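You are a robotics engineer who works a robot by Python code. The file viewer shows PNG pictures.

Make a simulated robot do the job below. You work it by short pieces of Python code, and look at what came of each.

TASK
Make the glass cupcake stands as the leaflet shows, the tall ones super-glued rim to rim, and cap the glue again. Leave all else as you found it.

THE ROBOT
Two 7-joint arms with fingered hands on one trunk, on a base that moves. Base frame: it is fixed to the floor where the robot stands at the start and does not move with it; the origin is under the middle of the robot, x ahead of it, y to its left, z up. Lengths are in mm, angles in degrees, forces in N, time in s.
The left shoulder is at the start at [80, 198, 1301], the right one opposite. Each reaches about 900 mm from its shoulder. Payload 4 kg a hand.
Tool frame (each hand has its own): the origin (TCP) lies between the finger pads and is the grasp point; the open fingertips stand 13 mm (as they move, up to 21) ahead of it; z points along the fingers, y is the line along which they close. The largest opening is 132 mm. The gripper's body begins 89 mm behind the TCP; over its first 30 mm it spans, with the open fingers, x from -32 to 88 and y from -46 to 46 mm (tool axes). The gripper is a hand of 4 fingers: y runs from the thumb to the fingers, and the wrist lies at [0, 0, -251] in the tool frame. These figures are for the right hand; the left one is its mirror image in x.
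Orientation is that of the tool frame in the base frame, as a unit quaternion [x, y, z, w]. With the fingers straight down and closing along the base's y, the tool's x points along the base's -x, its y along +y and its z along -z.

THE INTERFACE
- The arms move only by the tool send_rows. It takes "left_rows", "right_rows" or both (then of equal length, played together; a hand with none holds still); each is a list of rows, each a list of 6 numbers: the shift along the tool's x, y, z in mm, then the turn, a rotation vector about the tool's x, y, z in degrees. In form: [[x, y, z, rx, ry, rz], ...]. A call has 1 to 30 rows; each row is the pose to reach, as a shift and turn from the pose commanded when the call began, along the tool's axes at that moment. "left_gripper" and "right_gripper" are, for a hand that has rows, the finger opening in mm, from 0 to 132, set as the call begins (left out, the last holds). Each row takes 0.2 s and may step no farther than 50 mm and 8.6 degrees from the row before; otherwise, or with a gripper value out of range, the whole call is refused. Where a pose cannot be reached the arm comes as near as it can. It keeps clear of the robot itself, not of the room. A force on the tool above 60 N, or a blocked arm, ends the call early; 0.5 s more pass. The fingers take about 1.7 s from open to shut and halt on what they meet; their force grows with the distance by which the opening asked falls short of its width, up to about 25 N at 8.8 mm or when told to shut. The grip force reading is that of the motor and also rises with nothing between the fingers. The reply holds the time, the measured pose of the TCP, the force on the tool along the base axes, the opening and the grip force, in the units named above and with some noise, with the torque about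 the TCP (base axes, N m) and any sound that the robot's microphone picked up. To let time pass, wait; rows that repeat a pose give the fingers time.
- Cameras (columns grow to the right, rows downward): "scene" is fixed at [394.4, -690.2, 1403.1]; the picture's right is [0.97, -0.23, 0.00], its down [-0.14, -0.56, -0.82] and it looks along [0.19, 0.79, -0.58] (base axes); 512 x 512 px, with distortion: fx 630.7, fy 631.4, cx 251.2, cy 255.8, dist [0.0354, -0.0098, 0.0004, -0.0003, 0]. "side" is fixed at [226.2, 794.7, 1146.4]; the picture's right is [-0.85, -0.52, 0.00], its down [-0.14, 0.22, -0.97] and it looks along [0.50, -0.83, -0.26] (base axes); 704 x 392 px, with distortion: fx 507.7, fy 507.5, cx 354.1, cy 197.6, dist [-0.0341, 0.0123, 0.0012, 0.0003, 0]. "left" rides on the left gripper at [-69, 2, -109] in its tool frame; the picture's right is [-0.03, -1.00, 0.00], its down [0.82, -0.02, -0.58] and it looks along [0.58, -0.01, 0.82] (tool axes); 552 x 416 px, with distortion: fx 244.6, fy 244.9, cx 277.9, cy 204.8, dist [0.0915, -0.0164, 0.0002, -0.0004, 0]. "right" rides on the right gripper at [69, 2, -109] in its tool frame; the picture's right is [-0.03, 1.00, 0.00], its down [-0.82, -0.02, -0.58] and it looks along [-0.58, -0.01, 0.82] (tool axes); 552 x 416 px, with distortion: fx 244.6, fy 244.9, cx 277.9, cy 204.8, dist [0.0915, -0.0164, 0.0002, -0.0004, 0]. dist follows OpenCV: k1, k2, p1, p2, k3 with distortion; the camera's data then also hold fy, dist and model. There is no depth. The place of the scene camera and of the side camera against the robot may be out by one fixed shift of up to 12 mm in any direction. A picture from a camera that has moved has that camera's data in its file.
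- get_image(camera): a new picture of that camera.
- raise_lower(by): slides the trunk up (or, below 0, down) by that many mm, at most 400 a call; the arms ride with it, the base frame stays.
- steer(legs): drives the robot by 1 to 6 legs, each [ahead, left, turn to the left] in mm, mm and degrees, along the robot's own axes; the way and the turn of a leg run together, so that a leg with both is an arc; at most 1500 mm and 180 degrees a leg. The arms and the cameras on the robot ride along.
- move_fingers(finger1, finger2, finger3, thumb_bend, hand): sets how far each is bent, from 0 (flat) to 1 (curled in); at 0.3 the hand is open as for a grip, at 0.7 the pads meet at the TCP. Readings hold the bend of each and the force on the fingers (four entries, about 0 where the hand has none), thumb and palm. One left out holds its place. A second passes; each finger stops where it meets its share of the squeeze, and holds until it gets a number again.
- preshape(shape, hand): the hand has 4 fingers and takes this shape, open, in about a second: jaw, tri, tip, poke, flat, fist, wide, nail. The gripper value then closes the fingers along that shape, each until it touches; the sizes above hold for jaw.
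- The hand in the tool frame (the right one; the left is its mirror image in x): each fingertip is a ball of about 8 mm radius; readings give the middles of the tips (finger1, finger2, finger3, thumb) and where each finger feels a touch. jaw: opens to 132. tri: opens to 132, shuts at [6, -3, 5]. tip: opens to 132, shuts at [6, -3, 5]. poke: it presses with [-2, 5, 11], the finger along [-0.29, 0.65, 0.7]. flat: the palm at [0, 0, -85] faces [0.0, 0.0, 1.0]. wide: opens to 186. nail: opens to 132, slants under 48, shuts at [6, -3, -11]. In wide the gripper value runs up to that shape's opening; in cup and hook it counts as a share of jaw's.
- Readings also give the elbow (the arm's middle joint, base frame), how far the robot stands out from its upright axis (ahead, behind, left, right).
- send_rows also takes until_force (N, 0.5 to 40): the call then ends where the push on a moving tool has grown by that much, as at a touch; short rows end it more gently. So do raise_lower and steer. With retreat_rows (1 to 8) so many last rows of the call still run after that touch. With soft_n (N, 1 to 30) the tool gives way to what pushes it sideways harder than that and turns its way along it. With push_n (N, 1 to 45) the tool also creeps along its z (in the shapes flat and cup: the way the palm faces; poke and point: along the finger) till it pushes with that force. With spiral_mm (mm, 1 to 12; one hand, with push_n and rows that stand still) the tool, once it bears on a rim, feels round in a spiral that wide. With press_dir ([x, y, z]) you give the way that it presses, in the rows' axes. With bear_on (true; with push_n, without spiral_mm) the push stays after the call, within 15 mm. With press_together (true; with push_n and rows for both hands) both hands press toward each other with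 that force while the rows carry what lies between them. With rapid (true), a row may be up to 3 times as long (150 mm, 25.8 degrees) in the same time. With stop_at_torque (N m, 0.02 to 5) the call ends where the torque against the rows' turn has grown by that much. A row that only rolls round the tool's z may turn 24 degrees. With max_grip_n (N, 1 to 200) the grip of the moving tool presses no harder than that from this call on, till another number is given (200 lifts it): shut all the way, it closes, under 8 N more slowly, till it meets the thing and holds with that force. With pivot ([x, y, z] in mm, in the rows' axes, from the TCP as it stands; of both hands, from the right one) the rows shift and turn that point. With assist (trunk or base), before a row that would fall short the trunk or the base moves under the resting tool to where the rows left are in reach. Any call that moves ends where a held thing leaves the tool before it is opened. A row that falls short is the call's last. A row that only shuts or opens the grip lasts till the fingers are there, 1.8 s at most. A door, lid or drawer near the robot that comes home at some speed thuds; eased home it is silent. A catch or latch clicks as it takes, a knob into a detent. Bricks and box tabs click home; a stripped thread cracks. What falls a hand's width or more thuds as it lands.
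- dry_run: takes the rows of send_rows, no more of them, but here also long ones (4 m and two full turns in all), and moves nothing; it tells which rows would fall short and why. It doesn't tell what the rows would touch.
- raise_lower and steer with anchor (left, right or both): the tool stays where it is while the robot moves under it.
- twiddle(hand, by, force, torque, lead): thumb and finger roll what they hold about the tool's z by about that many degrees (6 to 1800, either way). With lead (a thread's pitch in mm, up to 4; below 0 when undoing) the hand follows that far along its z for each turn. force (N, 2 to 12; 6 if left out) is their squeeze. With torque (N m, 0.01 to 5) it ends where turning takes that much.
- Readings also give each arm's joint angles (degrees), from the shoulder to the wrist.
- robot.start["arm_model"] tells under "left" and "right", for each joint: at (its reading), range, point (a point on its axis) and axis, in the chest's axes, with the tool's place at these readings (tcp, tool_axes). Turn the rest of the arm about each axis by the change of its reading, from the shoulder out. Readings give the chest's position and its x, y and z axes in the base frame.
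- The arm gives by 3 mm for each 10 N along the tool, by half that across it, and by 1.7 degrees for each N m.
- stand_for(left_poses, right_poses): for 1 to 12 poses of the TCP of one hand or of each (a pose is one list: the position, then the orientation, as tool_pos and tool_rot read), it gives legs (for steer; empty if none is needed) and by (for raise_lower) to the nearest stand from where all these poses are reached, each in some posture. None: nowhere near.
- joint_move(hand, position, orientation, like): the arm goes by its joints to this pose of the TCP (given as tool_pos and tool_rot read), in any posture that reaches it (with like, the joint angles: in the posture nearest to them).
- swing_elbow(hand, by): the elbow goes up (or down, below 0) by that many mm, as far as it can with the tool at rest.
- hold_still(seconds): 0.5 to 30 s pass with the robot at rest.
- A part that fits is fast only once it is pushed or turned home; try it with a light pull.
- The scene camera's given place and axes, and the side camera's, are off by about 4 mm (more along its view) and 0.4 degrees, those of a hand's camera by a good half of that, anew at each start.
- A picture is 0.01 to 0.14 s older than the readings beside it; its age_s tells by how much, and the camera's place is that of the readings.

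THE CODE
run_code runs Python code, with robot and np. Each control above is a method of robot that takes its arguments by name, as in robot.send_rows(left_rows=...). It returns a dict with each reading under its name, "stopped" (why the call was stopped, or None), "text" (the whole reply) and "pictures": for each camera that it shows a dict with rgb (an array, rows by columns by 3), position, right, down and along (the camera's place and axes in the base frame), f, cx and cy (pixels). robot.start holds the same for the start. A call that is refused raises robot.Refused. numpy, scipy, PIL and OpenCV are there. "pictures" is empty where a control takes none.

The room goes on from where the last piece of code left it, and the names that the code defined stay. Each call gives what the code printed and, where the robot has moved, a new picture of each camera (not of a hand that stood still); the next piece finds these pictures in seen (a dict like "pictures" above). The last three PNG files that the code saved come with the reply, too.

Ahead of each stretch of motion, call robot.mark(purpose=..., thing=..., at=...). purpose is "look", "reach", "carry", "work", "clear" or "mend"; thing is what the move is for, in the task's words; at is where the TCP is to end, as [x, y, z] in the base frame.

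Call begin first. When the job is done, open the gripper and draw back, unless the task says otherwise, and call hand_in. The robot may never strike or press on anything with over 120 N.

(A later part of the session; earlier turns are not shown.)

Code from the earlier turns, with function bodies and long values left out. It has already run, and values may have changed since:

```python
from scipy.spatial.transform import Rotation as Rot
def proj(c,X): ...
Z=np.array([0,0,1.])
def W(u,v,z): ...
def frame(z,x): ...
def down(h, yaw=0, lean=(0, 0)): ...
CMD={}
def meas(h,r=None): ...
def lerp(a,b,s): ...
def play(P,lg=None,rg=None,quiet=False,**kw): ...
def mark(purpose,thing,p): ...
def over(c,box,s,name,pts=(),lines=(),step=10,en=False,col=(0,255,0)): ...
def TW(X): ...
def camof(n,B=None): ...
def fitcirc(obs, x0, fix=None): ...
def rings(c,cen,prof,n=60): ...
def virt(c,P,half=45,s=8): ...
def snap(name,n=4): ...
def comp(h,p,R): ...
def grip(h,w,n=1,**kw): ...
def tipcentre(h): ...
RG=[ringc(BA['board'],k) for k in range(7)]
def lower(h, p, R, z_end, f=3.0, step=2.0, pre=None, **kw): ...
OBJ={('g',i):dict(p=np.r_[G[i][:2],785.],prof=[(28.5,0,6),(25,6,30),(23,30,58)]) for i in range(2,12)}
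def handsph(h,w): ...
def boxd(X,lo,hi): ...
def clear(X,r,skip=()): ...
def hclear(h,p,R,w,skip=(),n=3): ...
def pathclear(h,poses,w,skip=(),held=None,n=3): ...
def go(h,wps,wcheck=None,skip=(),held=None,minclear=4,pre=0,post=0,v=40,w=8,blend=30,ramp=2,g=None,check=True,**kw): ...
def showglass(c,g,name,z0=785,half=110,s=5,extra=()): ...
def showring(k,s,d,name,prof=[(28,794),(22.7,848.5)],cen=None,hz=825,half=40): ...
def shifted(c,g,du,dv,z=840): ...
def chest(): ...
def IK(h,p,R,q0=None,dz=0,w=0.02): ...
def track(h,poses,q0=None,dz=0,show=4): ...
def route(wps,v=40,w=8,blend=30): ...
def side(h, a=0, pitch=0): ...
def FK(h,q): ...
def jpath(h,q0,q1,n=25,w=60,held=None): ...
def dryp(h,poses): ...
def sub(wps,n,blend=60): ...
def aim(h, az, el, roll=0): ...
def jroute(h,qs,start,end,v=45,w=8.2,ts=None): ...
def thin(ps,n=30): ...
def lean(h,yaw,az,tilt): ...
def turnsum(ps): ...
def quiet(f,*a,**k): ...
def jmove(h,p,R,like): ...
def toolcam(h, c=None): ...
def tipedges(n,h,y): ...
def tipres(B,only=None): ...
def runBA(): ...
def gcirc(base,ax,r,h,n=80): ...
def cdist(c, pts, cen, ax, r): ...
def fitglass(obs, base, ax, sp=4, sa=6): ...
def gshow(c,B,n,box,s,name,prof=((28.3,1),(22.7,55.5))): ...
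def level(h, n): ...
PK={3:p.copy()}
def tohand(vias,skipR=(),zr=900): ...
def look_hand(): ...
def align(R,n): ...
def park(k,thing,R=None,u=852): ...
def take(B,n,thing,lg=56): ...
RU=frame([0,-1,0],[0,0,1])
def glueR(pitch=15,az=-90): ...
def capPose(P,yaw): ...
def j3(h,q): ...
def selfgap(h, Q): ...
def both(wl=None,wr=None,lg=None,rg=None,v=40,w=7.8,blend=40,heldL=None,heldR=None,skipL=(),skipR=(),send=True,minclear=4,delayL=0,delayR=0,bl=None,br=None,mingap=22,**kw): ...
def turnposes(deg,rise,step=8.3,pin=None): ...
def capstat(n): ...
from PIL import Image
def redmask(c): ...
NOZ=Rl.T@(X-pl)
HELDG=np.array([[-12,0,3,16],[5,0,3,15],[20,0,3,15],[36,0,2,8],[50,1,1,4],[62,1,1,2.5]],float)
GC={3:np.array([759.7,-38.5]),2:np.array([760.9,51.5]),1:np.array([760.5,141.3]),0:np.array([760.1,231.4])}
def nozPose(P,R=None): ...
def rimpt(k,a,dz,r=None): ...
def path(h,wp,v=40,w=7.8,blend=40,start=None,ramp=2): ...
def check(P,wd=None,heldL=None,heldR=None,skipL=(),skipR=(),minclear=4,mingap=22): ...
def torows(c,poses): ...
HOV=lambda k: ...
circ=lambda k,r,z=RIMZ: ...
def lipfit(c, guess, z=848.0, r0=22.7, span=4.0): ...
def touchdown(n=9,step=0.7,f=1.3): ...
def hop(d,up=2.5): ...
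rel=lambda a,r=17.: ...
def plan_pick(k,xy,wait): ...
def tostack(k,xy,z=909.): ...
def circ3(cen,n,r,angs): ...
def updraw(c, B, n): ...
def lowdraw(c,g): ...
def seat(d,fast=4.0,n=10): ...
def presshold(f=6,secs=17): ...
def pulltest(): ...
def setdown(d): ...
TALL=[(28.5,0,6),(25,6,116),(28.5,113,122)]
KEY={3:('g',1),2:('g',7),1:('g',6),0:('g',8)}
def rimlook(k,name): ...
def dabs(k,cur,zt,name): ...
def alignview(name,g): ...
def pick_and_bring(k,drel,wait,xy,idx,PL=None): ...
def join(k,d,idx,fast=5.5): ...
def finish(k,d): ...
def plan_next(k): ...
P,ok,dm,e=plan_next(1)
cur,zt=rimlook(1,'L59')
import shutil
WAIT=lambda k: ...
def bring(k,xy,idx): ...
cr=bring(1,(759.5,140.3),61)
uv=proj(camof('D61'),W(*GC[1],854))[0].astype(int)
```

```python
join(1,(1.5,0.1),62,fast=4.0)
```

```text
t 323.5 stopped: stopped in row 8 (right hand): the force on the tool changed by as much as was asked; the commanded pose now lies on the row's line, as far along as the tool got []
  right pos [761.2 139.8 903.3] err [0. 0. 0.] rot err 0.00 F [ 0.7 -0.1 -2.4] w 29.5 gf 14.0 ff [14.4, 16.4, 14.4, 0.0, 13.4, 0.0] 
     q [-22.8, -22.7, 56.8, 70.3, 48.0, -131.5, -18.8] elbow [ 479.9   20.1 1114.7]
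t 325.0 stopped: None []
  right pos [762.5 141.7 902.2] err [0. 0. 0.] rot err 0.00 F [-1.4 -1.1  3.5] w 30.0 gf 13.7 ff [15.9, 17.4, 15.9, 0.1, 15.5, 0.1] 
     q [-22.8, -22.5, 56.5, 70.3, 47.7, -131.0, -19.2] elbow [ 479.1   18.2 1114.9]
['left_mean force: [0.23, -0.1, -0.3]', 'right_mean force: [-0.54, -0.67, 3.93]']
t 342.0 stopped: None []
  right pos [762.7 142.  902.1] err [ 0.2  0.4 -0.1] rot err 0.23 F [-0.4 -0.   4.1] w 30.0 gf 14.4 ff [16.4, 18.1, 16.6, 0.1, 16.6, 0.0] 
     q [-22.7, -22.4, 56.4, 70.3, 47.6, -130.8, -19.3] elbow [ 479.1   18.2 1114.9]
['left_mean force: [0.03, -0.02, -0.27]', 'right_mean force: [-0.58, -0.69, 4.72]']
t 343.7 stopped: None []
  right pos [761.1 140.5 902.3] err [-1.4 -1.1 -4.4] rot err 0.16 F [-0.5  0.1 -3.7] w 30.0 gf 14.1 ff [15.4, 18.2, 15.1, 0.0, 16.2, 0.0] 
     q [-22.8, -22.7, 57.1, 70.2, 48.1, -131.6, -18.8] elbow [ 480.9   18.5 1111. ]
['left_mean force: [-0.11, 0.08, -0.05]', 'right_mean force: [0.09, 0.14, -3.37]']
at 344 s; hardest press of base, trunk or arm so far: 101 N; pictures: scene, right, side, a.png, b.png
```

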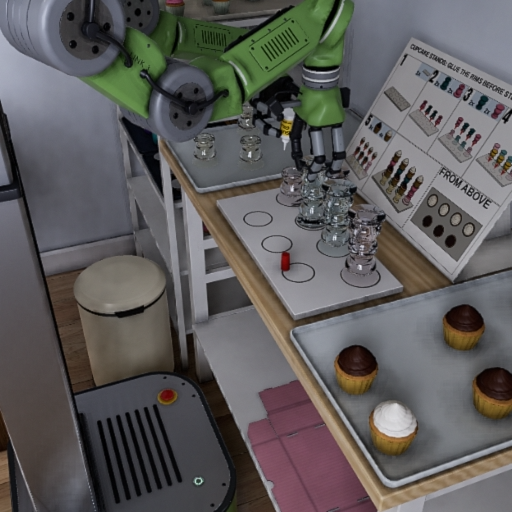

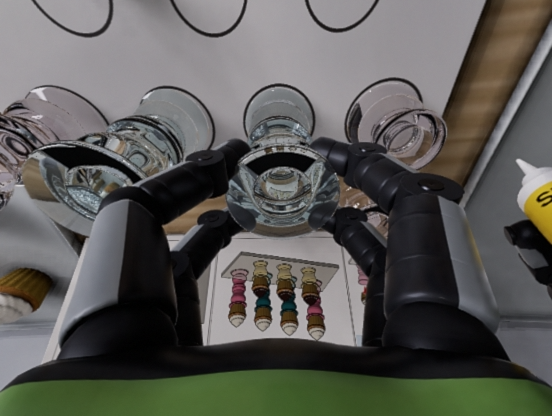

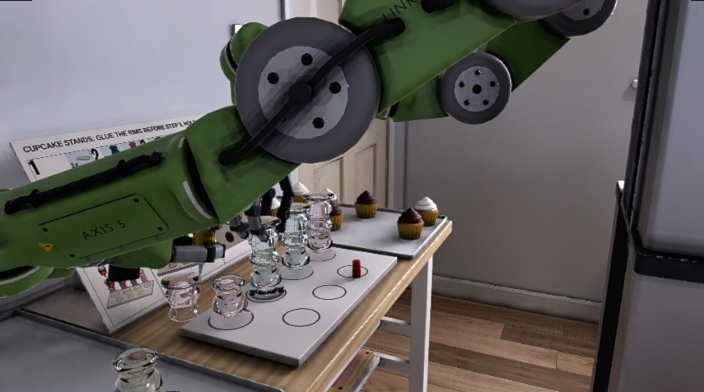

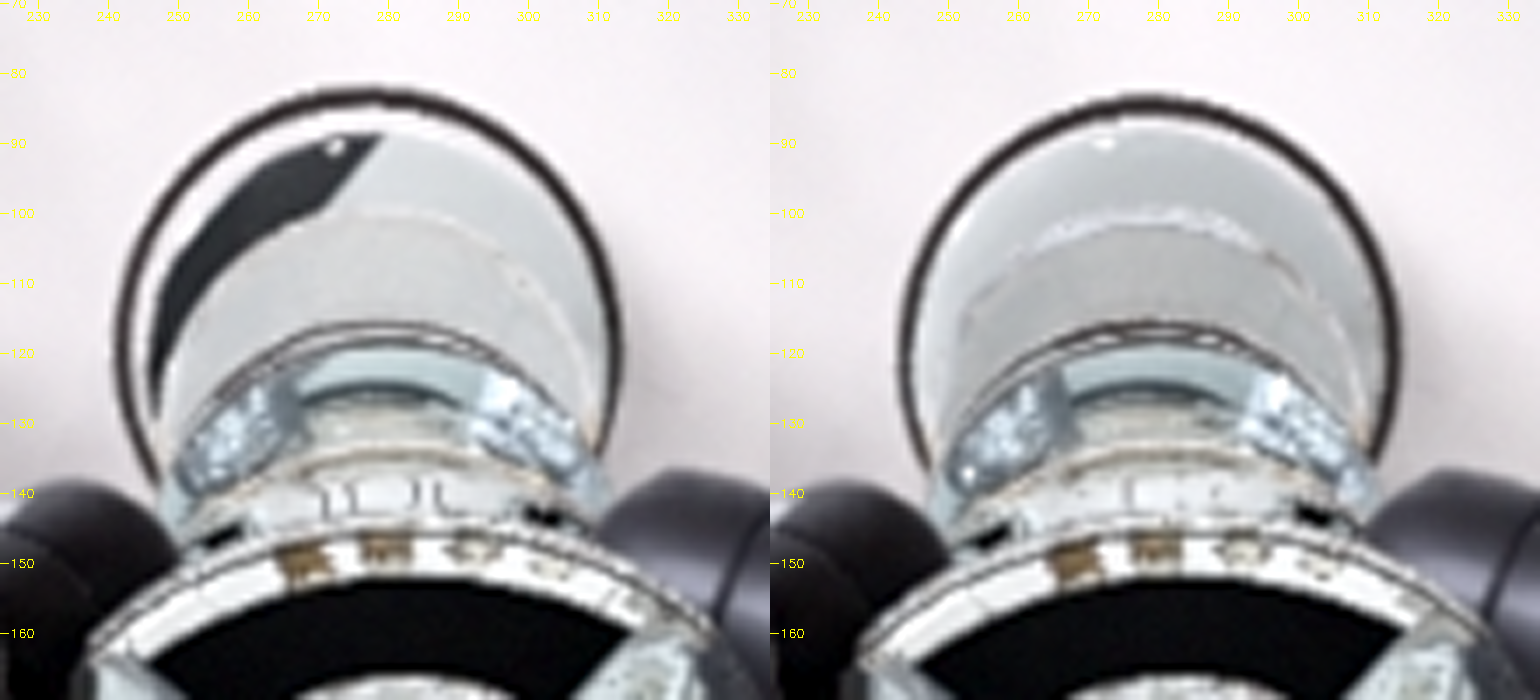

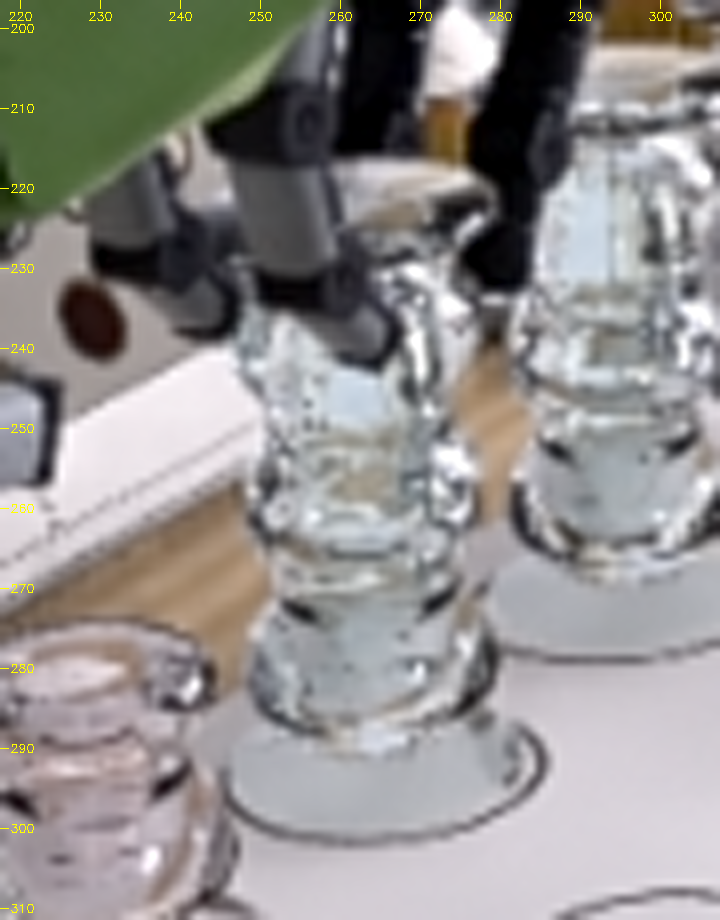

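```python
finish(1,(-1.0,0))
P,ok,dm,e=plan_next(0); assert ok and dm>15
mark('carry','glue',e[0])
play(P)
cur,zt=rimlook(0,'L63'); cr=snap('R63',3)
over(cr,(250,60,340,150),8,'b.png',en=0.9,lines=[proj(cr,TW(circ3(np.r_[PK[j][:2],842],Z,28.3,np.arange(0,360,6)))) for j in (0,)])
s0=nozPose(rimpt(0,135,0,17))
for pit,az,pos in ((45,-93,(770,362,930)),(40,-100,(780,362,925)),(55,-100,(780,362,925)),(30,-93,(770,355,935))):
    w0=(np.array(pos,float),glueR(pit,az))
    poses=path('left',[s0])+path('left',[(s0[0]+Z*22+[0,10,0],lerp(s0,w0,0.2)[1]),w0],start=s0,blend=18)
    Q=quiet(track,'left',poses); 
    X=[]
    for h,(pp,RRr),w,hd in(('left',w0,27,HELDG),('right',(np.array([760,231,902.]),down('right')),61,None)):
        S=handsph(h,w); S=S if hd is None else np.vstack([S,hd]); X.append((pp+S[:,:3]@RRr.T,S[:,3]))
    print(pit,az,'gap',round(selfgap('left',Q).min()),np.round(Q[-1]),pathclear('left',poses,27,[KEY[0]],HELDG),'h2h',np.round((np.linalg.norm(X[0][0][:,None]-X[1][0][None],axis=2)-X[0][1][:,None]-X[1][1][None]).min()))
```

```text
t 345.4 stopped: stopped in row 6 (right hand): the force on the tool changed by as much as was asked; the commanded pose now lies on the row's line, as far along as the tool got []
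  right pos [759.4 140.4 903. ] err [0. 0. 0.] rot err 0.00 F [-0.5 -0.8 -1.8] w 29.6 gf 13.8 ff [15.3, 18.3, 15.5, 0.0, 16.3, 0.1] 
     q [-22.8, -22.9, 57.0, 70.3, 47.9, -131.3, -18.9] elbow [ 477.2   21.6 1114.9]
t 347.3 stopped: None []
  right pos [759.3 140.5 903.4] err [-0.1  0.1  0.4] rot err 0.00 F [-0.5 -0.6 -0.3] w 61.3 gf 0.1 ff [0.1, 0.0, 0.1, 0.1, 0.1, 0.0] 
     q [-22.8, -22.9, 57.0, 70.3, 48.0, -131.4, -18.8] elbow [ 477.2   21.6 1114.9]
   tips [[18.8, 38.2, 5.8], [-17.9, 39.6, 5.0], [-18.3, -38.5, 4.7], [18.8, -39.0, 4.5]]
left 11 rows [(17.4, ('g', 6)), (58.5, 'rack'), (60.7, ('g', 4))] column gap 41 end q [   8.  -23.   60.   35.  112. -118.   19.]
right 11 rows [(4.4, ('g', 6)), (8.7, ('g', 7)), (54.0, ('g', 8))] column gap 52 end q [ -27.    5.   56.   47.   52. -138.  -10.]
hand to hand min 18.0 at row 5 end 29.0
['every row is in reach']
t 350.8 stopped: None []
  left pos [747.3 201.6 921.8] err [ 1.2 -0.4 -0.9] rot err 0.24 F [ 0.1 -0.2 -0.5] w 26.2 gf 3.2 ff [1.9, 2.2, 2.2, 0.0, 2.0, 0.0] 
     q [8.3, -22.4, 59.3, 34.2, 111.9, -118.3, 18.5] elbow [ 485.7  402.6 1121.9]
  right pos [849.  218.4 975.5] err [-1.6  0.   0.5] rot err 0.20 F [0.1 0.5 1.5] w 61.3 gf 0.1 ff [0.0, 0.0, 0.0, 0.1, 0.0, 0.0] 
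     q [-27.3, 3.9, 57.4, 46.1, 51.6, -136.8, -10.7] elbow [ 582.6   82.  1170.4]
lip [758.7 229.5  21.3] tip [750.1 217.7 858.9] by arm [749.1 217.3 858.9] rel [ -8.6 -11.8]
45 -93 gap 32 [  22.  -24.   73.   40.   93. -136.   32.] [(27.5, ('g', 6)), (40.9, ('g', 4)), (44.8, 'rack')] h2h 43.0
40 -100 gap 40 [  22.  -12.   66.   30.   99. -142.   29.] [(24.3, 'rack'), (27.5, ('g', 6)), (39.2, ('g', 4))] h2h 43.0
55 -100 gap 34 [  16.  -21.   72.   42.   84. -137.   31.] [(27.5, ('g', 6)), (45.9, ('g', 4)), (61.6, 'table')] h2h 42.0
30 -93 gap 39 [  26.  -16.   68.   29.  108. -141.   31.] [(-3.2, 'rack'), (27.5, ('g', 6)), (40.1, ('g', 4))] h2h 37.0
at 351 s; hardest press of base, trunk or arm so far: 101 N; pictures: scene, right, left, side, a.png, b.png
```

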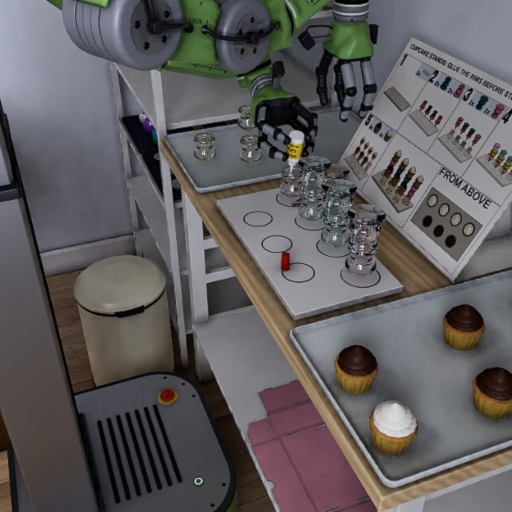

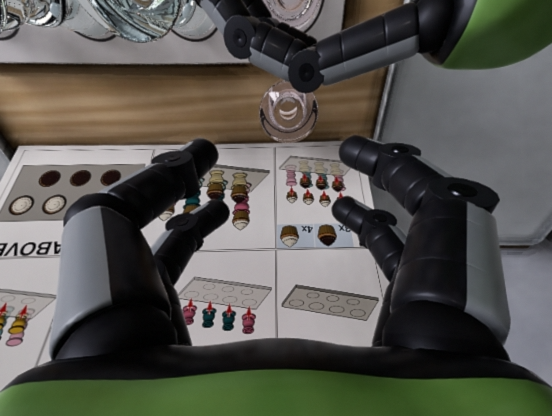

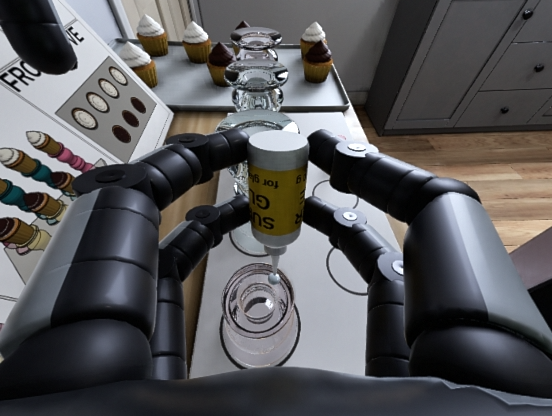

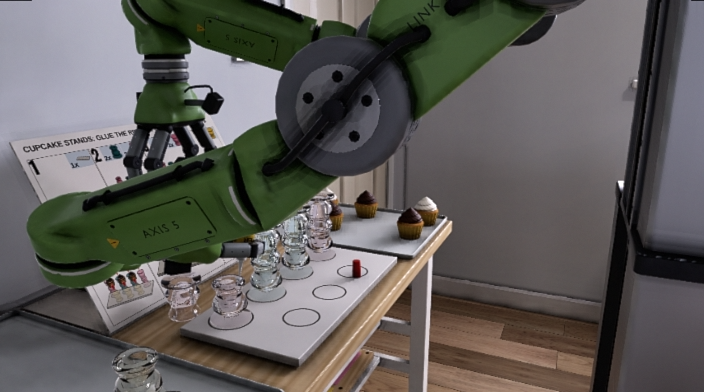

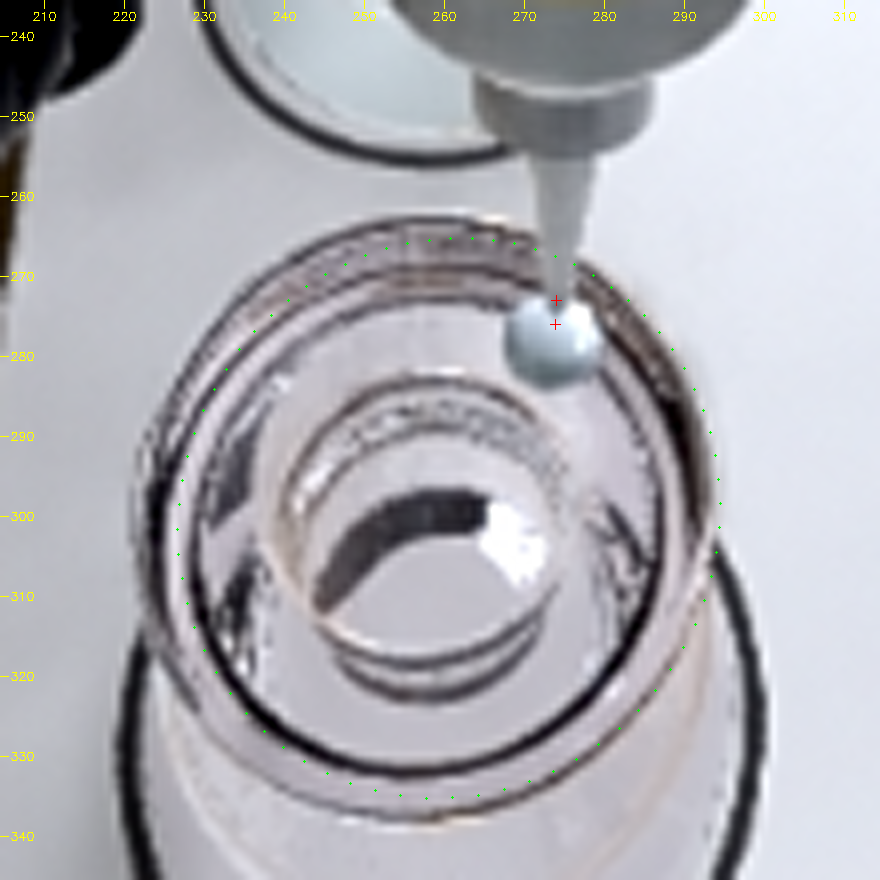

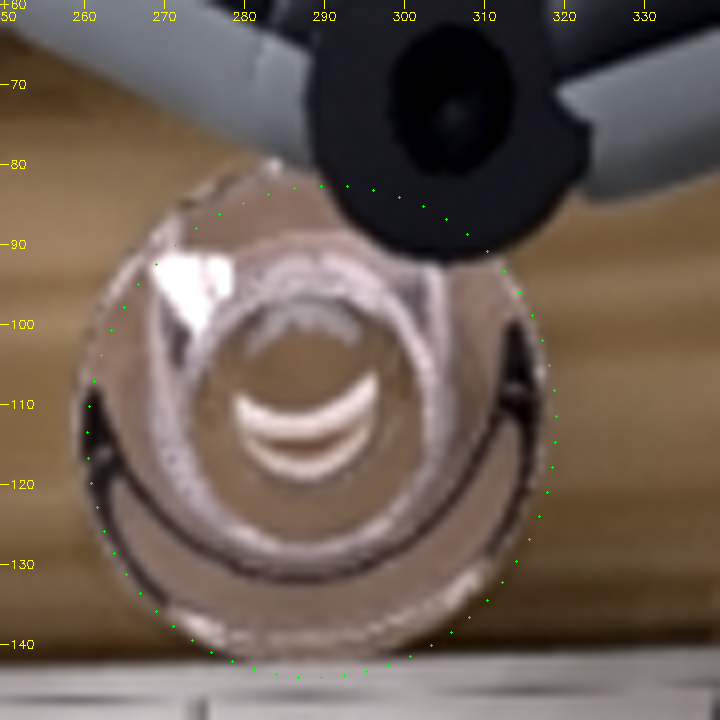

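```python
k=0
mark('work','glue on the rim',nozPose(rimpt(k,135,0,17))[0])
cur=np.array([-10.2,-11.9]); ims=[]
for a in (318,48,138):
    if a==318:
        p,R=CMD['left']; d=np.r_[rel(a)-cur,0.]
        play({'left':[(p+Z*2.5+d*0.1,R),(p+Z*3.5+d*0.55,R),(p+Z*0.5+d*0.95,R),(p-Z*2+d,R)]},quiet=True)
    else: hop(rel(a)-cur,up=1.8)
    cur=rel(a); r=touchdown(step=0.8); assert r['stopped']
    c=snap('L64_%d'%a,1); pl,Rl=meas('left'); uv=proj(c,W(*(pl+Rl@NOZ-np.r_[cur,0])))[0].astype(int)
    ims.append(over(c,(uv[0]-46,uv[1]-48,uv[0]+46,uv[1]+48),4,None,en=0.8))
Image.fromarray(np.hstack(ims)).save('c.png')
w0=(np.array([772,362,930.]),glueR(46,-94)); s0=CMD['left']
PL=path('left',[(s0[0]+Z*22+[0,10,0],lerp(s0,w0,0.2)[1]),w0],blend=18,v=36)
pr,Rr_=CMD['right']; tgt=(np.array([pr[0]-0.3,pr[1]+10.7,830.4]),Rr_)
PR=[CMD['right']]*4+path('right',[(tgt[0]+Z*80,tgt[1]),tgt],blend=25,v=28)
P={'left':PL,'right':PR}
ok,dm=check(P,heldL=HELDG,skipL=[KEY[k]],skipR=[('p',k)]); assert ok and dm>15
mark('reach','pink glass',tgt[0]); play(P)
grip('right',4,n=3,max_grip_n=14); tc=tipcentre('right'); print(tc); assert 26.5<tc[2]<30.5
cr=bring(0,(759.0,230.3),65)
alignview('R65',(760,231))
uv=proj(camof('D65'),W(*GC[0],854))[0].astype(int); over(camof('D65'),(uv[0]-45,uv[1]-60,uv[0]+45,uv[1]+55),8,'b.png',en=0.8)
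Image.open('c.png').save('c.png')
```

```text
dab t 353.6 stop stopped in row 5 ( tip [772.8 218.  853.4] F [-0.8 -0.5  0.1] []
  dab t 356.5 stop stopped in row 5 ( tip [772.  241.3 854.3] F [ 0.3 -0.1 -0.2] []
  dab t 359.3 stop stopped in row 5 ( tip [746.8 240.5 853.5] F [-0.1 -0.6  1.2] []
left 12 rows [(41.3, ('g', 6)), (42.2, ('g', 4)), (49.3, 'rack')] column gap 32 end q [  21.  -24.   73.   40.   92. -136.   32.]
right 12 rows [(30.3, 'table'), (37.9, 'leaflet'), (40.6, ('g', 6))] column gap 119 end q [ -28.   12.   32.   43.   34. -106.  -28.]
hand to hand min 22.0 at row 1 end 69.0
['every row is in reach']
t 362.2 stopped: None []
  left pos [772.2 362.2 930. ] err [0.2 0.2 0. ] rot err 0.20 F [ 0.2 -0.4  0.1] w 25.9 gf 3.3 ff [2.2, 1.6, 2.0, 0.0, 1.9, 0.0] 
     q [21.3, -23.7, 73.6, 39.3, 92.0, -136.0, 31.2] elbow [ 497.8  425.3 1150.2]
  right pos [848.7 229.6 831.3] err [-1.6  0.4  0.9] rot err 0.16 F [-0.3  0.2  0. ] w 61.3 gf 0.1 ff [0.0, 0.0, 0.0, 0.1, 0.1, 0.0] 
     q [-28.3, 11.7, 33.3, 43.1, 33.9, -106.6, -27.5] elbow [ 579.3   83.  1131.6]
t 365.0 stopped: None []
  right pos [849.  229.5 831.8] err [-1.3  0.4  1.4] rot err 0.20 F [-0.6 -0.5  1.2] w 32.7 gf 13.7 ff [10.4, 12.5, 9.9, 0.1, 10.5, 0.0] 
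     q [-28.3, 11.6, 33.4, 43.2, 33.9, -106.6, -27.4] elbow [ 581.7   82.4 1130.2]
   tips [[17.5, 20.9, 4.0], [-18.0, 20.9, 4.3], [-17.8, -19.4, 4.2], [18.8, -22.6, 4.1]]
[ 1.1 -0.3 27.7]
right 8 rows [(2.1, ('g', 8)), (17.1, ('g', 6)), (27.8, 'leaflet')] column gap 74 end q [ -34.  -15.   59.   59.   46. -129.   -9.]
hand to hand min 51.0 at row 7 end 51.0
['every row is in reach']
t 367.9 stopped: None []
  right pos [759.7 230.8 910.6] err [-0.6  0.9  0.5] rot err 0.34 F [ 0.1 -0.2 -1.5] w 32.2 gf 13.6 ff [12.9, 15.5, 12.3, 0.0, 12.3, 0.0] 
     q [-34.5, -14.6, 58.9, 58.9, 46.7, -129.5, -8.5] elbow [ 505.7   55.  1127.1]
hand [759.7 230.8 910.6] drawn upper at [759.7 230. ] lower at (760, 231)
at 368 s; hardest press of base, trunk or arm so far: 101 N; pictures: scene, right, left, side, a.png, b.png, c.png
```

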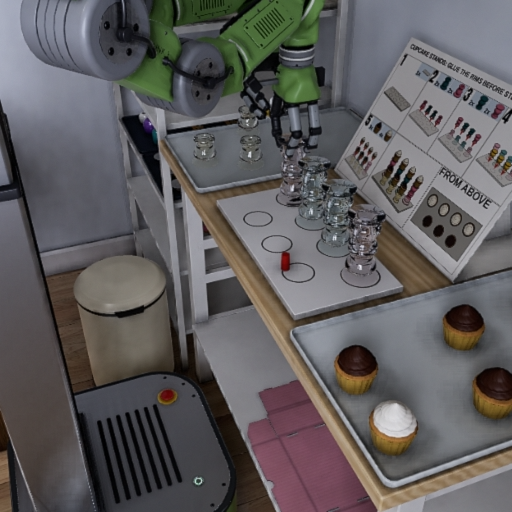

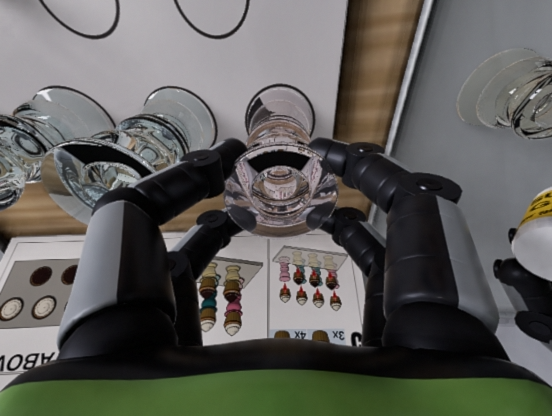

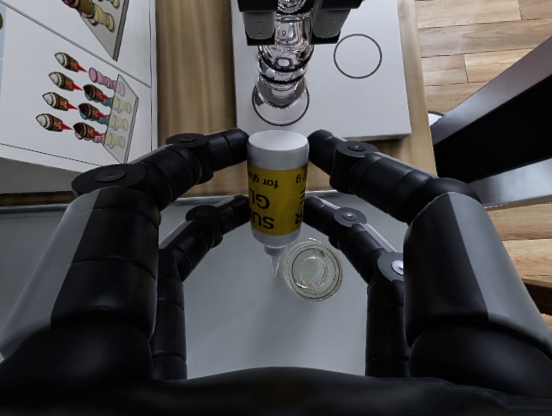

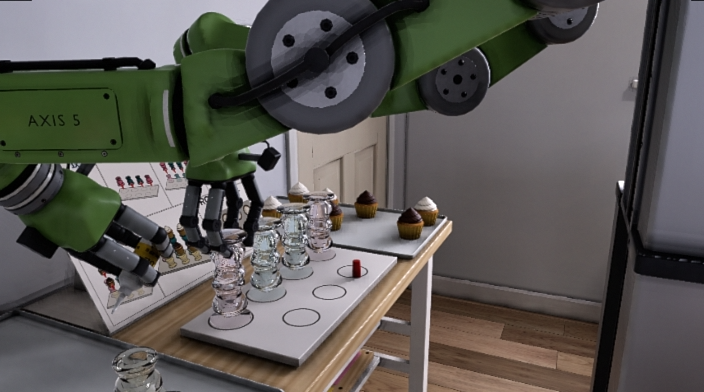

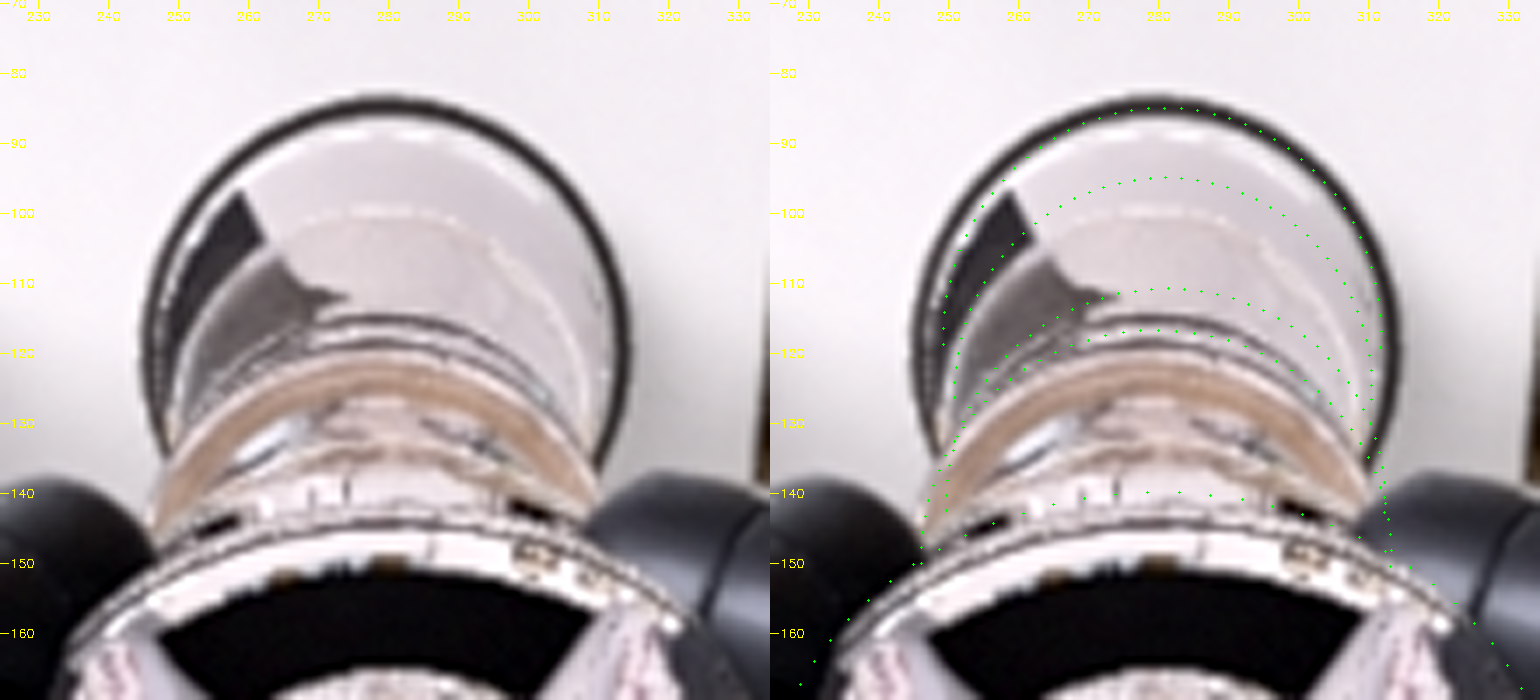

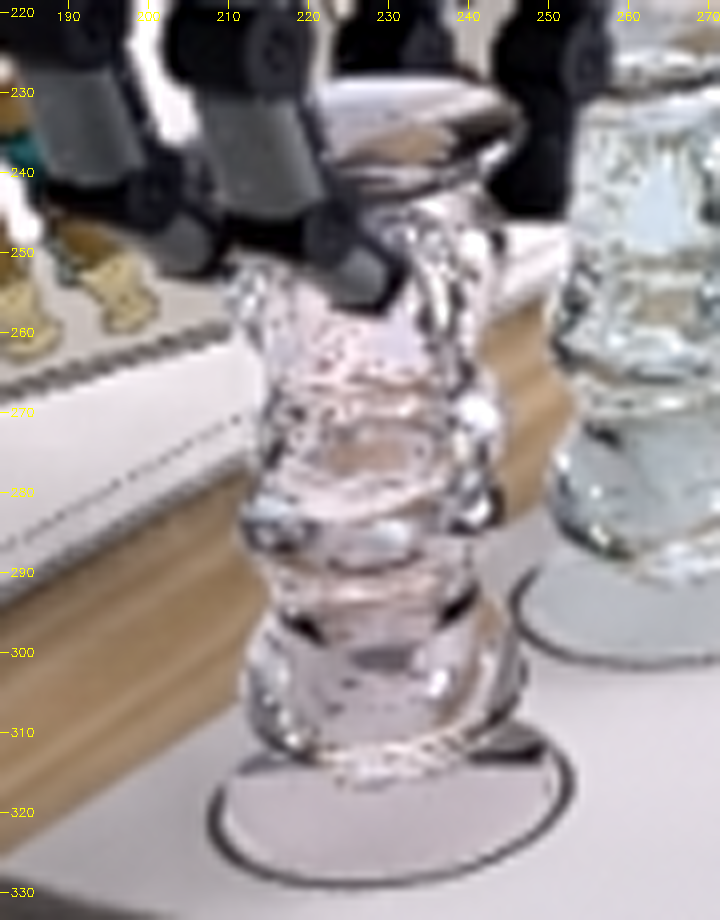

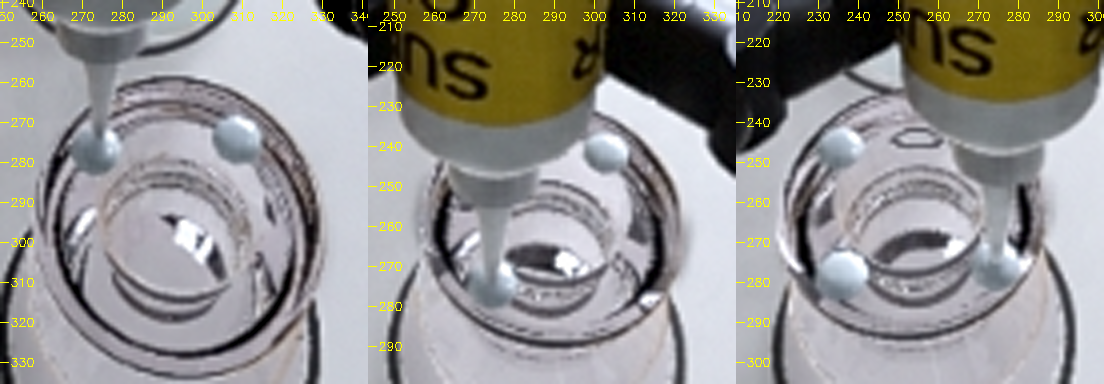

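```python
join(0,(1.9,0.0),66,fast=4.5)
```

```text
t 369.8 stopped: stopped in row 7 (right hand): the force on the tool changed by as much as was asked; the commanded pose now lies on the row's line, as far along as the tool got []
  right pos [761.4 231.2 903.3] err [0. 0. 0.] rot err 0.00 F [ 0.5  0.1 -2.2] w 31.5 gf 13.4 ff [14.8, 16.4, 14.3, 0.0, 13.6, 0.0] 
     q [-34.4, -13.8, 57.5, 58.6, 45.6, -127.9, -9.6] elbow [ 506.8   53.5 1123.3]
t 371.3 stopped: None []
  right pos [761.  230.8 901.8] err [0. 0. 0.] rot err 0.00 F [-0.7 -1.2  2.2] w 31.4 gf 14.0 ff [16.0, 18.0, 15.5, 0.1, 14.3, 0.0] 
     q [-34.4, -13.5, 57.2, 58.5, 45.3, -127.4, -9.9] elbow [ 503.6   56.9 1124.9]
['left_mean force: [-0.08, -0.08, -0.03]', 'right_mean force: [-0.92, -0.84, 3.29]']
t 388.3 stopped: None []
  right pos [761.2 230.5 901.6] err [ 0.2 -0.2 -0.2] rot err 0.34 F [0.1 0.2 3.8] w 32.2 gf 14.2 ff [17.2, 19.6, 16.4, 0.0, 15.7, 0.1] 
     q [-34.3, -13.7, 57.1, 58.8, 45.1, -127.1, -10.1] elbow [ 505.4   55.4 1127.6]
['left_mean force: [0.02, 0.0, -0.24]', 'right_mean force: [-0.18, -0.1, 4.08]']
t 390.0 stopped: None []
  right pos [761.7 230.  902.7] err [ 0.7 -0.8 -3.6] rot err 0.36 F [-0.1  0.6 -3.4] w 32.2 gf 13.5 ff [16.8, 19.3, 15.7, 0.1, 15.3, 0.0] 
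     q [-34.3, -13.8, 57.7, 58.5, 45.7, -127.9, -9.6] elbow [ 506.5   57.1 1126.4]
['left_mean force: [0.2, 0.29, -0.61]', 'right_mean force: [0.05, 0.11, -3.06]']
at 390 s; hardest press of base, trunk or arm so far: 101 N; pictures: scene, right, side, a.png, b.png
```

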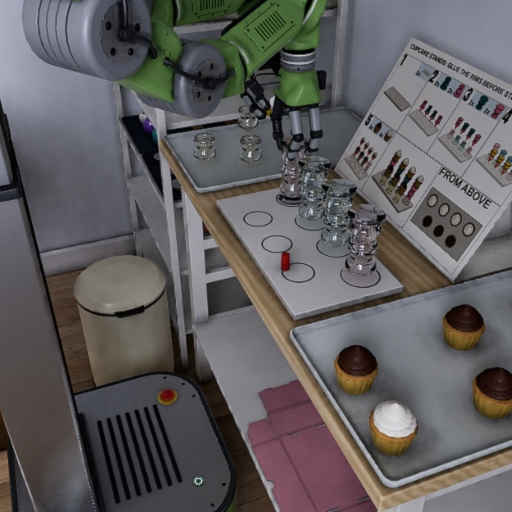

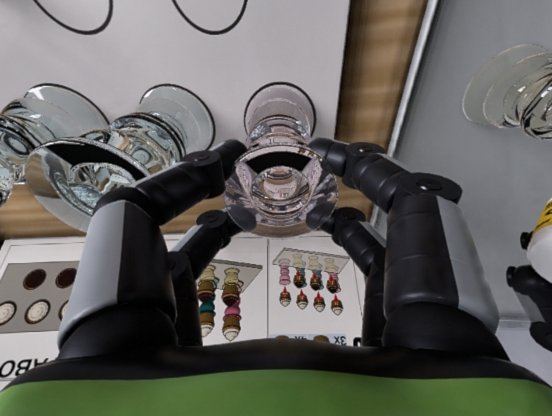

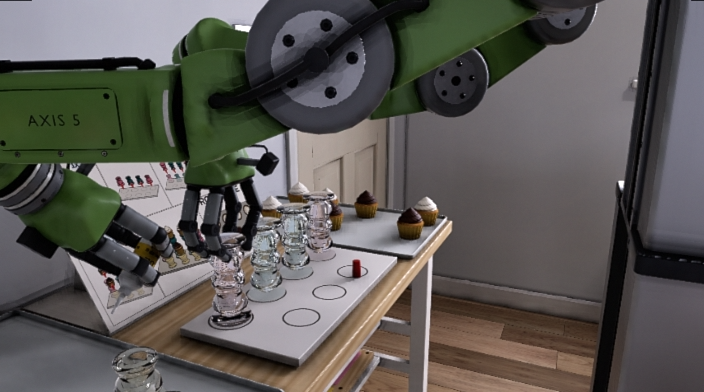

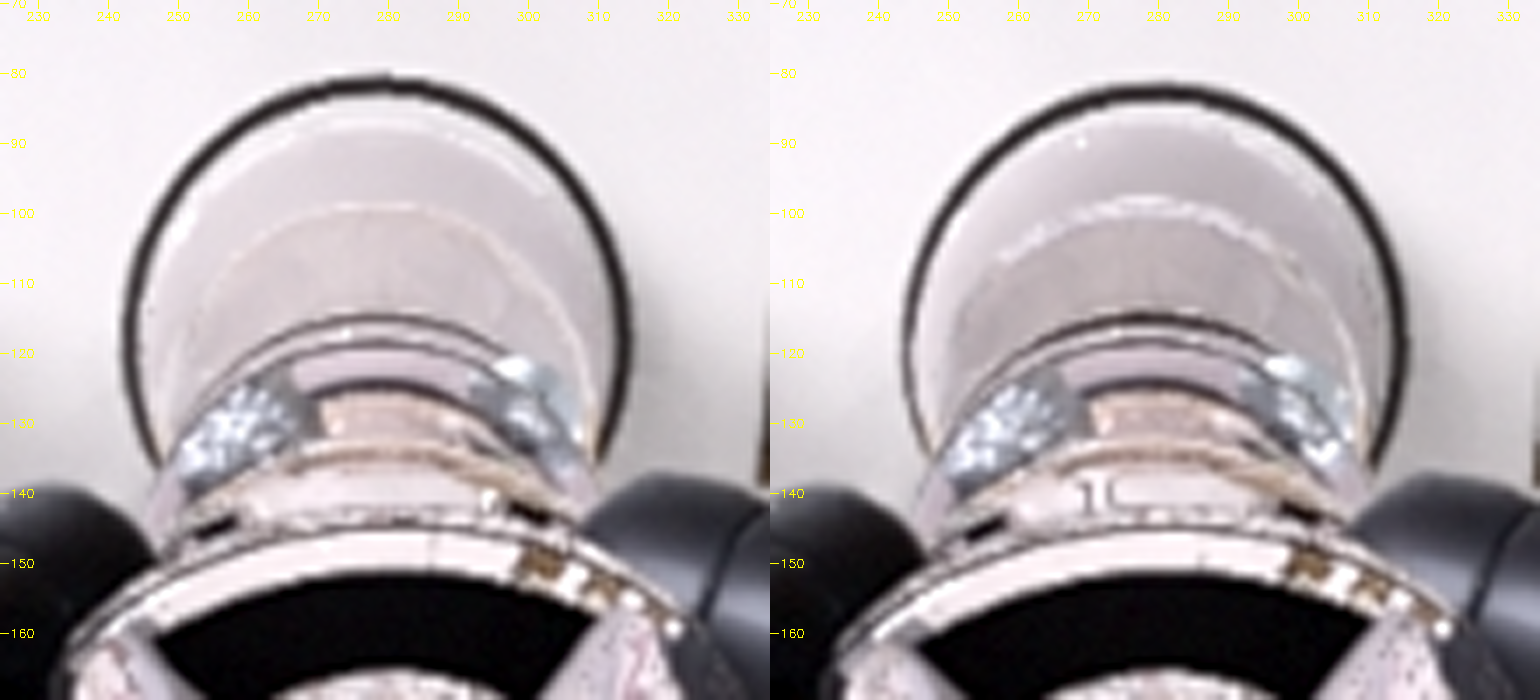

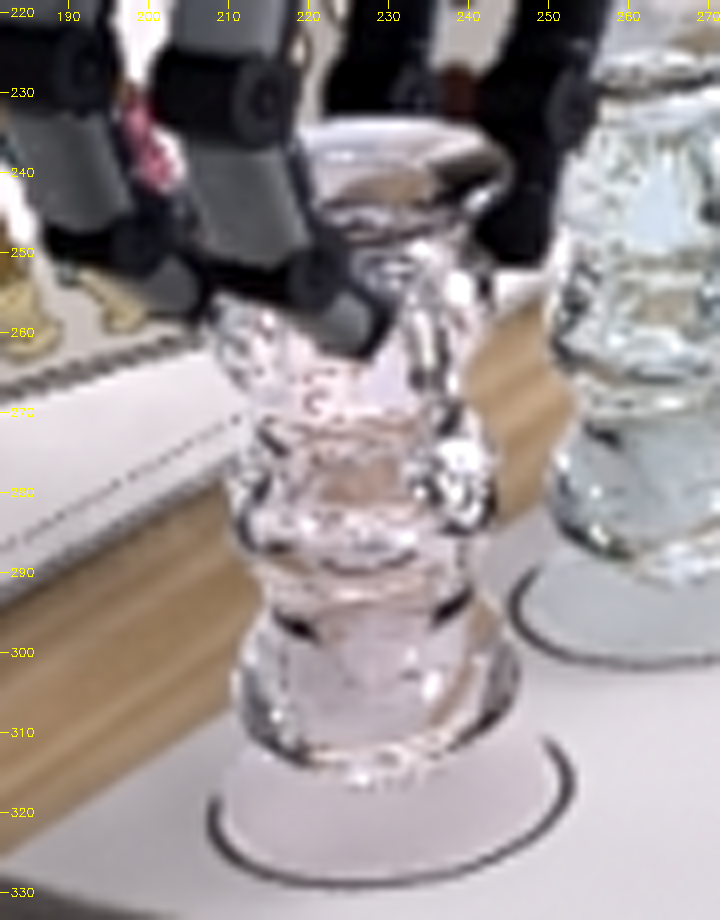

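```python
finish(0,(-1.3,0.3))
p,R=CMD['right']
cp=(np.array([675.2,20.9,815.6]),down('right',-10))
PR=path('right',[(p+Z*52,R),(np.array([700,130,962.]),down('right',-5)),(cp[0]+[0,5,105],cp[1]),(cp[0]+Z*40,cp[1]),cp],blend=25,v=36)
s0=CMD['left']; LC=(np.array([675,143,923.]),RU)
zz=glueR(22,-90)[:,2]; Rmid=frame(zz,[1,0,0])
PL=[s0]*4+path('left',[(np.array([715,325,950.]),lerp(s0,(s0[0],Rmid),0.55)[1]),(np.array([680,255,955.]),Rmid),(np.array([672,165,935.]),lerp((s0[0],Rmid),LC,0.7)[1]),LC],blend=35,w=8.2)
P={'left':PL,'right':PR}; ok,dm=check(P,wd={'right':45},heldL=HELDG,skipR=[('cap',0)],minclear=3); print(ok,dm)
for (q,Rq),(q2,_) in zip(P['left'],P['right']): print(np.round(q),np.round(q+Rq@NOZ),np.round(Rq[:,0],2),np.round(q2))
Q=quiet(track,'left',P['left']); print(np.round(Q[::3])); print(np.round(selfgap('left',Q)))
```

```text
t 391.9 stopped: stopped in row 7 (right hand): the force on the tool changed by as much as was asked; the commanded pose now lies on the row's line, as far along as the tool got []
  right pos [760.3 231.6 902.9] err [0. 0. 0.] rot err 0.00 F [-0.1 -0.2 -1. ] w 32.2 gf 13.8 ff [17.4, 19.6, 16.1, 0.0, 15.8, 0.0] 
     q [-34.5, -13.9, 57.6, 58.5, 45.5, -127.6, -9.6] elbow [ 507.    54.2 1126.9]
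t 393.8 stopped: None []
  right pos [760.6 229.4 901.8] err [ 0.3 -2.3 -1.1] rot err 0.00 F [-0.3  0.1 -0.2] w 61.0 gf 0.0 ff [0.1, 0.0, 0.0, 0.0, 0.0, 0.1] 
     q [-34.4, -13.9, 57.5, 58.5, 45.5, -127.6, -9.8] elbow [ 504.7   54.4 1125.7]
   tips [[17.8, 38.4, 4.2], [-17.8, 37.8, 5.4], [-18.0, -39.4, 5.6], [19.1, -39.3, 6.4]]
left 29 rows [(10.3, ('g', 8)), (16.1, ('g', 6)), (27.4, ('g', 4))] column gap 5 end q [  -0.  -23.   27.   65.  125. -110. -166.]
right 29 rows [(-2.1, ('g', 8)), (9.1, 'table'), (15.7, ('g', 7))] column gap 35 end q [  -5.  -40.   46.   85.   37. -112.  -38.]
hand to hand min 47.0 at row 0 end 54.0
['every row is in reach']
False 47.494732470893894
[772. 362. 930.] [776. 408. 884.] [ 0.1  0.7 -0.7] [760. 232. 914.]
[772. 362. 930.] [776. 408. 884.] [ 0.1  0.7 -0.7] [760. 231. 937.]
[772. 362. 930.] [776. 408. 884.] [ 0.1  0.7 -0.7] [748. 210. 956.]
[772. 362. 930.] [776. 408. 884.] [ 0.1  0.7 -0.7] [730. 181. 958.]
[769. 360. 931.] [776. 405. 885.] [ 0.1  0.7 -0.7] [713. 152. 960.]
[763. 356. 933.] [776. 400. 887.] [ 0.2  0.7 -0.7] [699. 121. 957.]
[754. 350. 936.] [775. 391. 891.] [ 0.3  0.7 -0.7] [690.  90. 946.]
[745. 344. 940.] [774. 382. 896.] [ 0.4  0.6 -0.7] [683.  59. 934.]
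[736. 338. 943.] [772. 372. 901.] [ 0.6  0.5 -0.6] [677.  31. 916.]
[727. 332. 946.] [770. 362. 908.] [ 0.7  0.5 -0.6] [675.  23. 884.]
[718. 325. 949.] [767. 350. 915.] [ 0.8  0.4 -0.5] [675.  21. 850.]
[710. 314. 950.] [765. 335. 922.] [ 0.8  0.3 -0.5] [675.  21. 827.]
[703. 301. 952.] [762. 317. 929.] [ 0.9  0.3 -0.4] [675.  21. 816.]
[696. 288. 953.] [758. 298. 936.] [ 0.9  0.2 -0.3] [675.  21. 816.]
[690. 274. 954.] [753. 280. 944.] [ 1.   0.1 -0.2] [675.  21. 816.]
[684. 261. 954.] [749. 262. 952.] [ 1.  0. -0.] [675.  21. 816.]
[680. 248. 953.] [745. 247. 959.] [ 1.  -0.   0.1] [675.  21. 816.]
[678. 237. 951.] [741. 233. 966.] [ 1.  -0.   0.2] [675.  21. 816.]
[677. 226. 949.] [738. 221. 972.] [ 0.9 -0.1  0.3] [675.  21. 816.]
[676. 215. 946.] [733. 209. 977.] [ 0.9 -0.1  0.5] [675.  21. 816.]
[675. 204. 944.] [727. 198. 982.] [ 0.8 -0.1  0.6] [675.  21. 816.]
[674. 193. 941.] [721. 187. 986.] [ 0.7 -0.1  0.7] [675.  21. 816.]
[673. 182. 939.] [713. 176. 990.] [ 0.6 -0.1  0.8] [675.  21. 816.]
[673. 171. 936.] [705. 166. 992.] [ 0.5 -0.1  0.9] [675.  21. 816.]
[673. 163. 933.] [697. 158. 993.] [ 0.4 -0.1  0.9] [675.  21. 816.]
[673. 156. 930.] [689. 152. 993.] [ 0.3 -0.   1. ] [675.  21. 816.]
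[674. 149. 926.] [682. 147. 991.] [ 0.1 -0.   1. ] [675.  21. 816.]
[675. 145. 924.] [676. 144. 989.] [ 0. -0.  1.] [675.  21. 816.]
[675. 143. 923.] [674. 142. 988.] [-0. -0.  1.] [675.  21. 816.]
[[  21.  -23.   74.   39.   92. -136.   31.]
 [  21.  -23.   74.   39.   92. -136.   31.]
 [  23.  -31.   73.   48.   96. -136.   17.]
 [  26.  -38.   70.   57.  104. -137.   -5.]
 [  25.  -41.   65.   64.  111. -138.  -26.]
 [  21.  -41.   58.   69.  115. -135.  -49.]
 [  16.  -40.   49.   74.  115. -125.  -78.]
 [  11.  -37.   41.   75.  116. -115. -109.]
 [   4.  -32.   33.   72.  120. -109. -138.]
 [   0.  -24.   27.   66.  125. -110. -163.]]
[46. 46. 46. 46. 43. 37. 30. 24. 20. 17. 14. 12. 10.  8.  7.  6.  5.  5.  5.  6.  7.  9. 12. 17. 21. 28. 35. 41. 44.]
at 394 s; hardest press of base, trunk or arm so far: 101 N; pictures: scene, right, side
```

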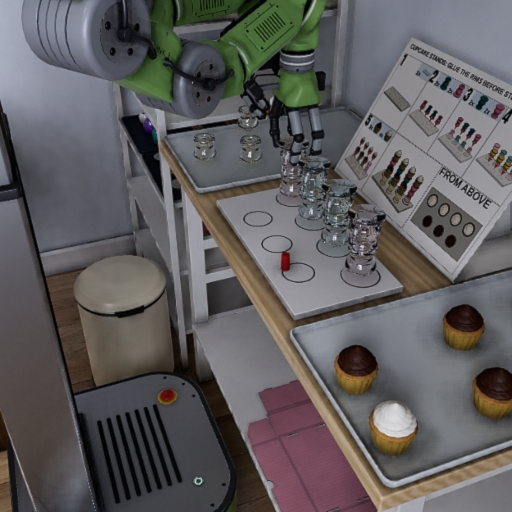

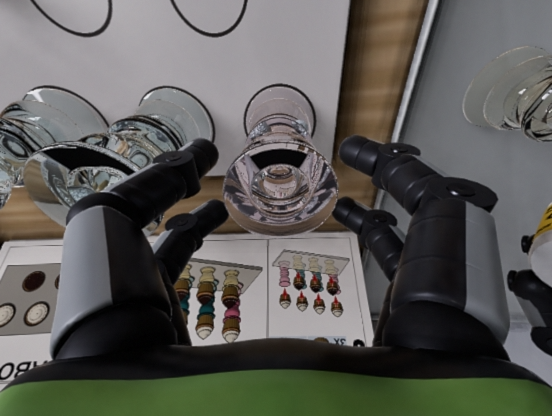

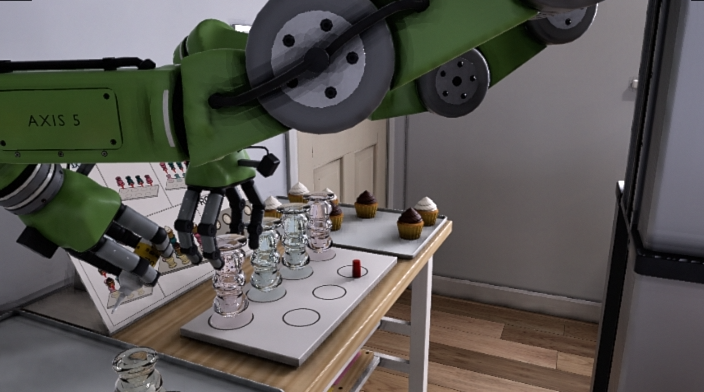

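```python
def rollR(pitch,az,roll):
    # roll 0: nozzle down, 90: nozzle away from the robot, 180: nozzle up
    R0=glueR(pitch,az); a=R0@Rot.from_euler('z',roll,degrees=True).as_matrix(); b=R0@Rot.from_euler('z',-roll,degrees=True).as_matrix()
    t=R0@Rot.from_euler('z',90,degrees=True).as_matrix()
    return a if t[0,0]>0 else b
s0=CMD['left']; res=[]
for u1,z1,az,u2,z2 in ((750,975,-100,720,975),(760,985,-100,740,985),(740,970,-105,700,965),(765,985,-95,750,985),(730,960,-110,680,950)):
    vias=[(np.array([u1,300,z1]),rollR(25,az,45)),(np.array([u2,200,z2]),rollR(8,az,100)),(np.array([(u2+675)/2-10,150,(z2+923)/2+5]),rollR(2,(az-90)/2,150)),LC]
    PL=path('left',vias,blend=35,w=8.2); Q=quiet(track,'left',PL)
    print((u1,z1,az,u2,z2),len(PL),'gap',round(selfgap('left',Q).min()),pathclear('left',PL,27,(),HELDG),np.round(Q[-1]),'J6 min',Q[:,5].min().round())
```

```text
(750, 975, -100, 720, 975) 26 gap 39 [(3.3, ('g', 8)), (15.3, ('g', 6)), (27.4, ('g', 4))] [  -0.  -24.   29.   63.  125. -110. -166.] J6 min -149.0
(760, 985, -100, 740, 985) 26 gap 40 [(1.0, ('g', 8)), (10.2, ('g', 6)), (27.4, ('g', 4))] [  -0.  -24.   29.   63.  125. -110. -166.] J6 min -149.0
(740, 970, -105, 700, 965) 26 gap 40 [(4.4, ('g', 8)), (15.7, ('g', 6)), (27.4, ('g', 4))] [  -0.  -24.   29.   64.  125. -110. -166.] J6 min -155.0
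(765, 985, -95, 750, 985) 25 gap 39 [(0.2, ('g', 8)), (7.5, ('g', 6)), (27.4, ('g', 4))] [  -0.  -24.   29.   63.  125. -110. -166.] J6 min -143.0
(730, 960, -110, 680, 950) 27 gap 42 [(-1.5, ('g', 8)), (15.7, ('g', 6)), (27.4, ('g', 4))] [  -0.  -23.   27.   65.  125. -110. -166.] J6 min -160.0
at 394 s; hardest press of base, trunk or arm so far: 101 N; pictures: none, as the robot has not moved
```

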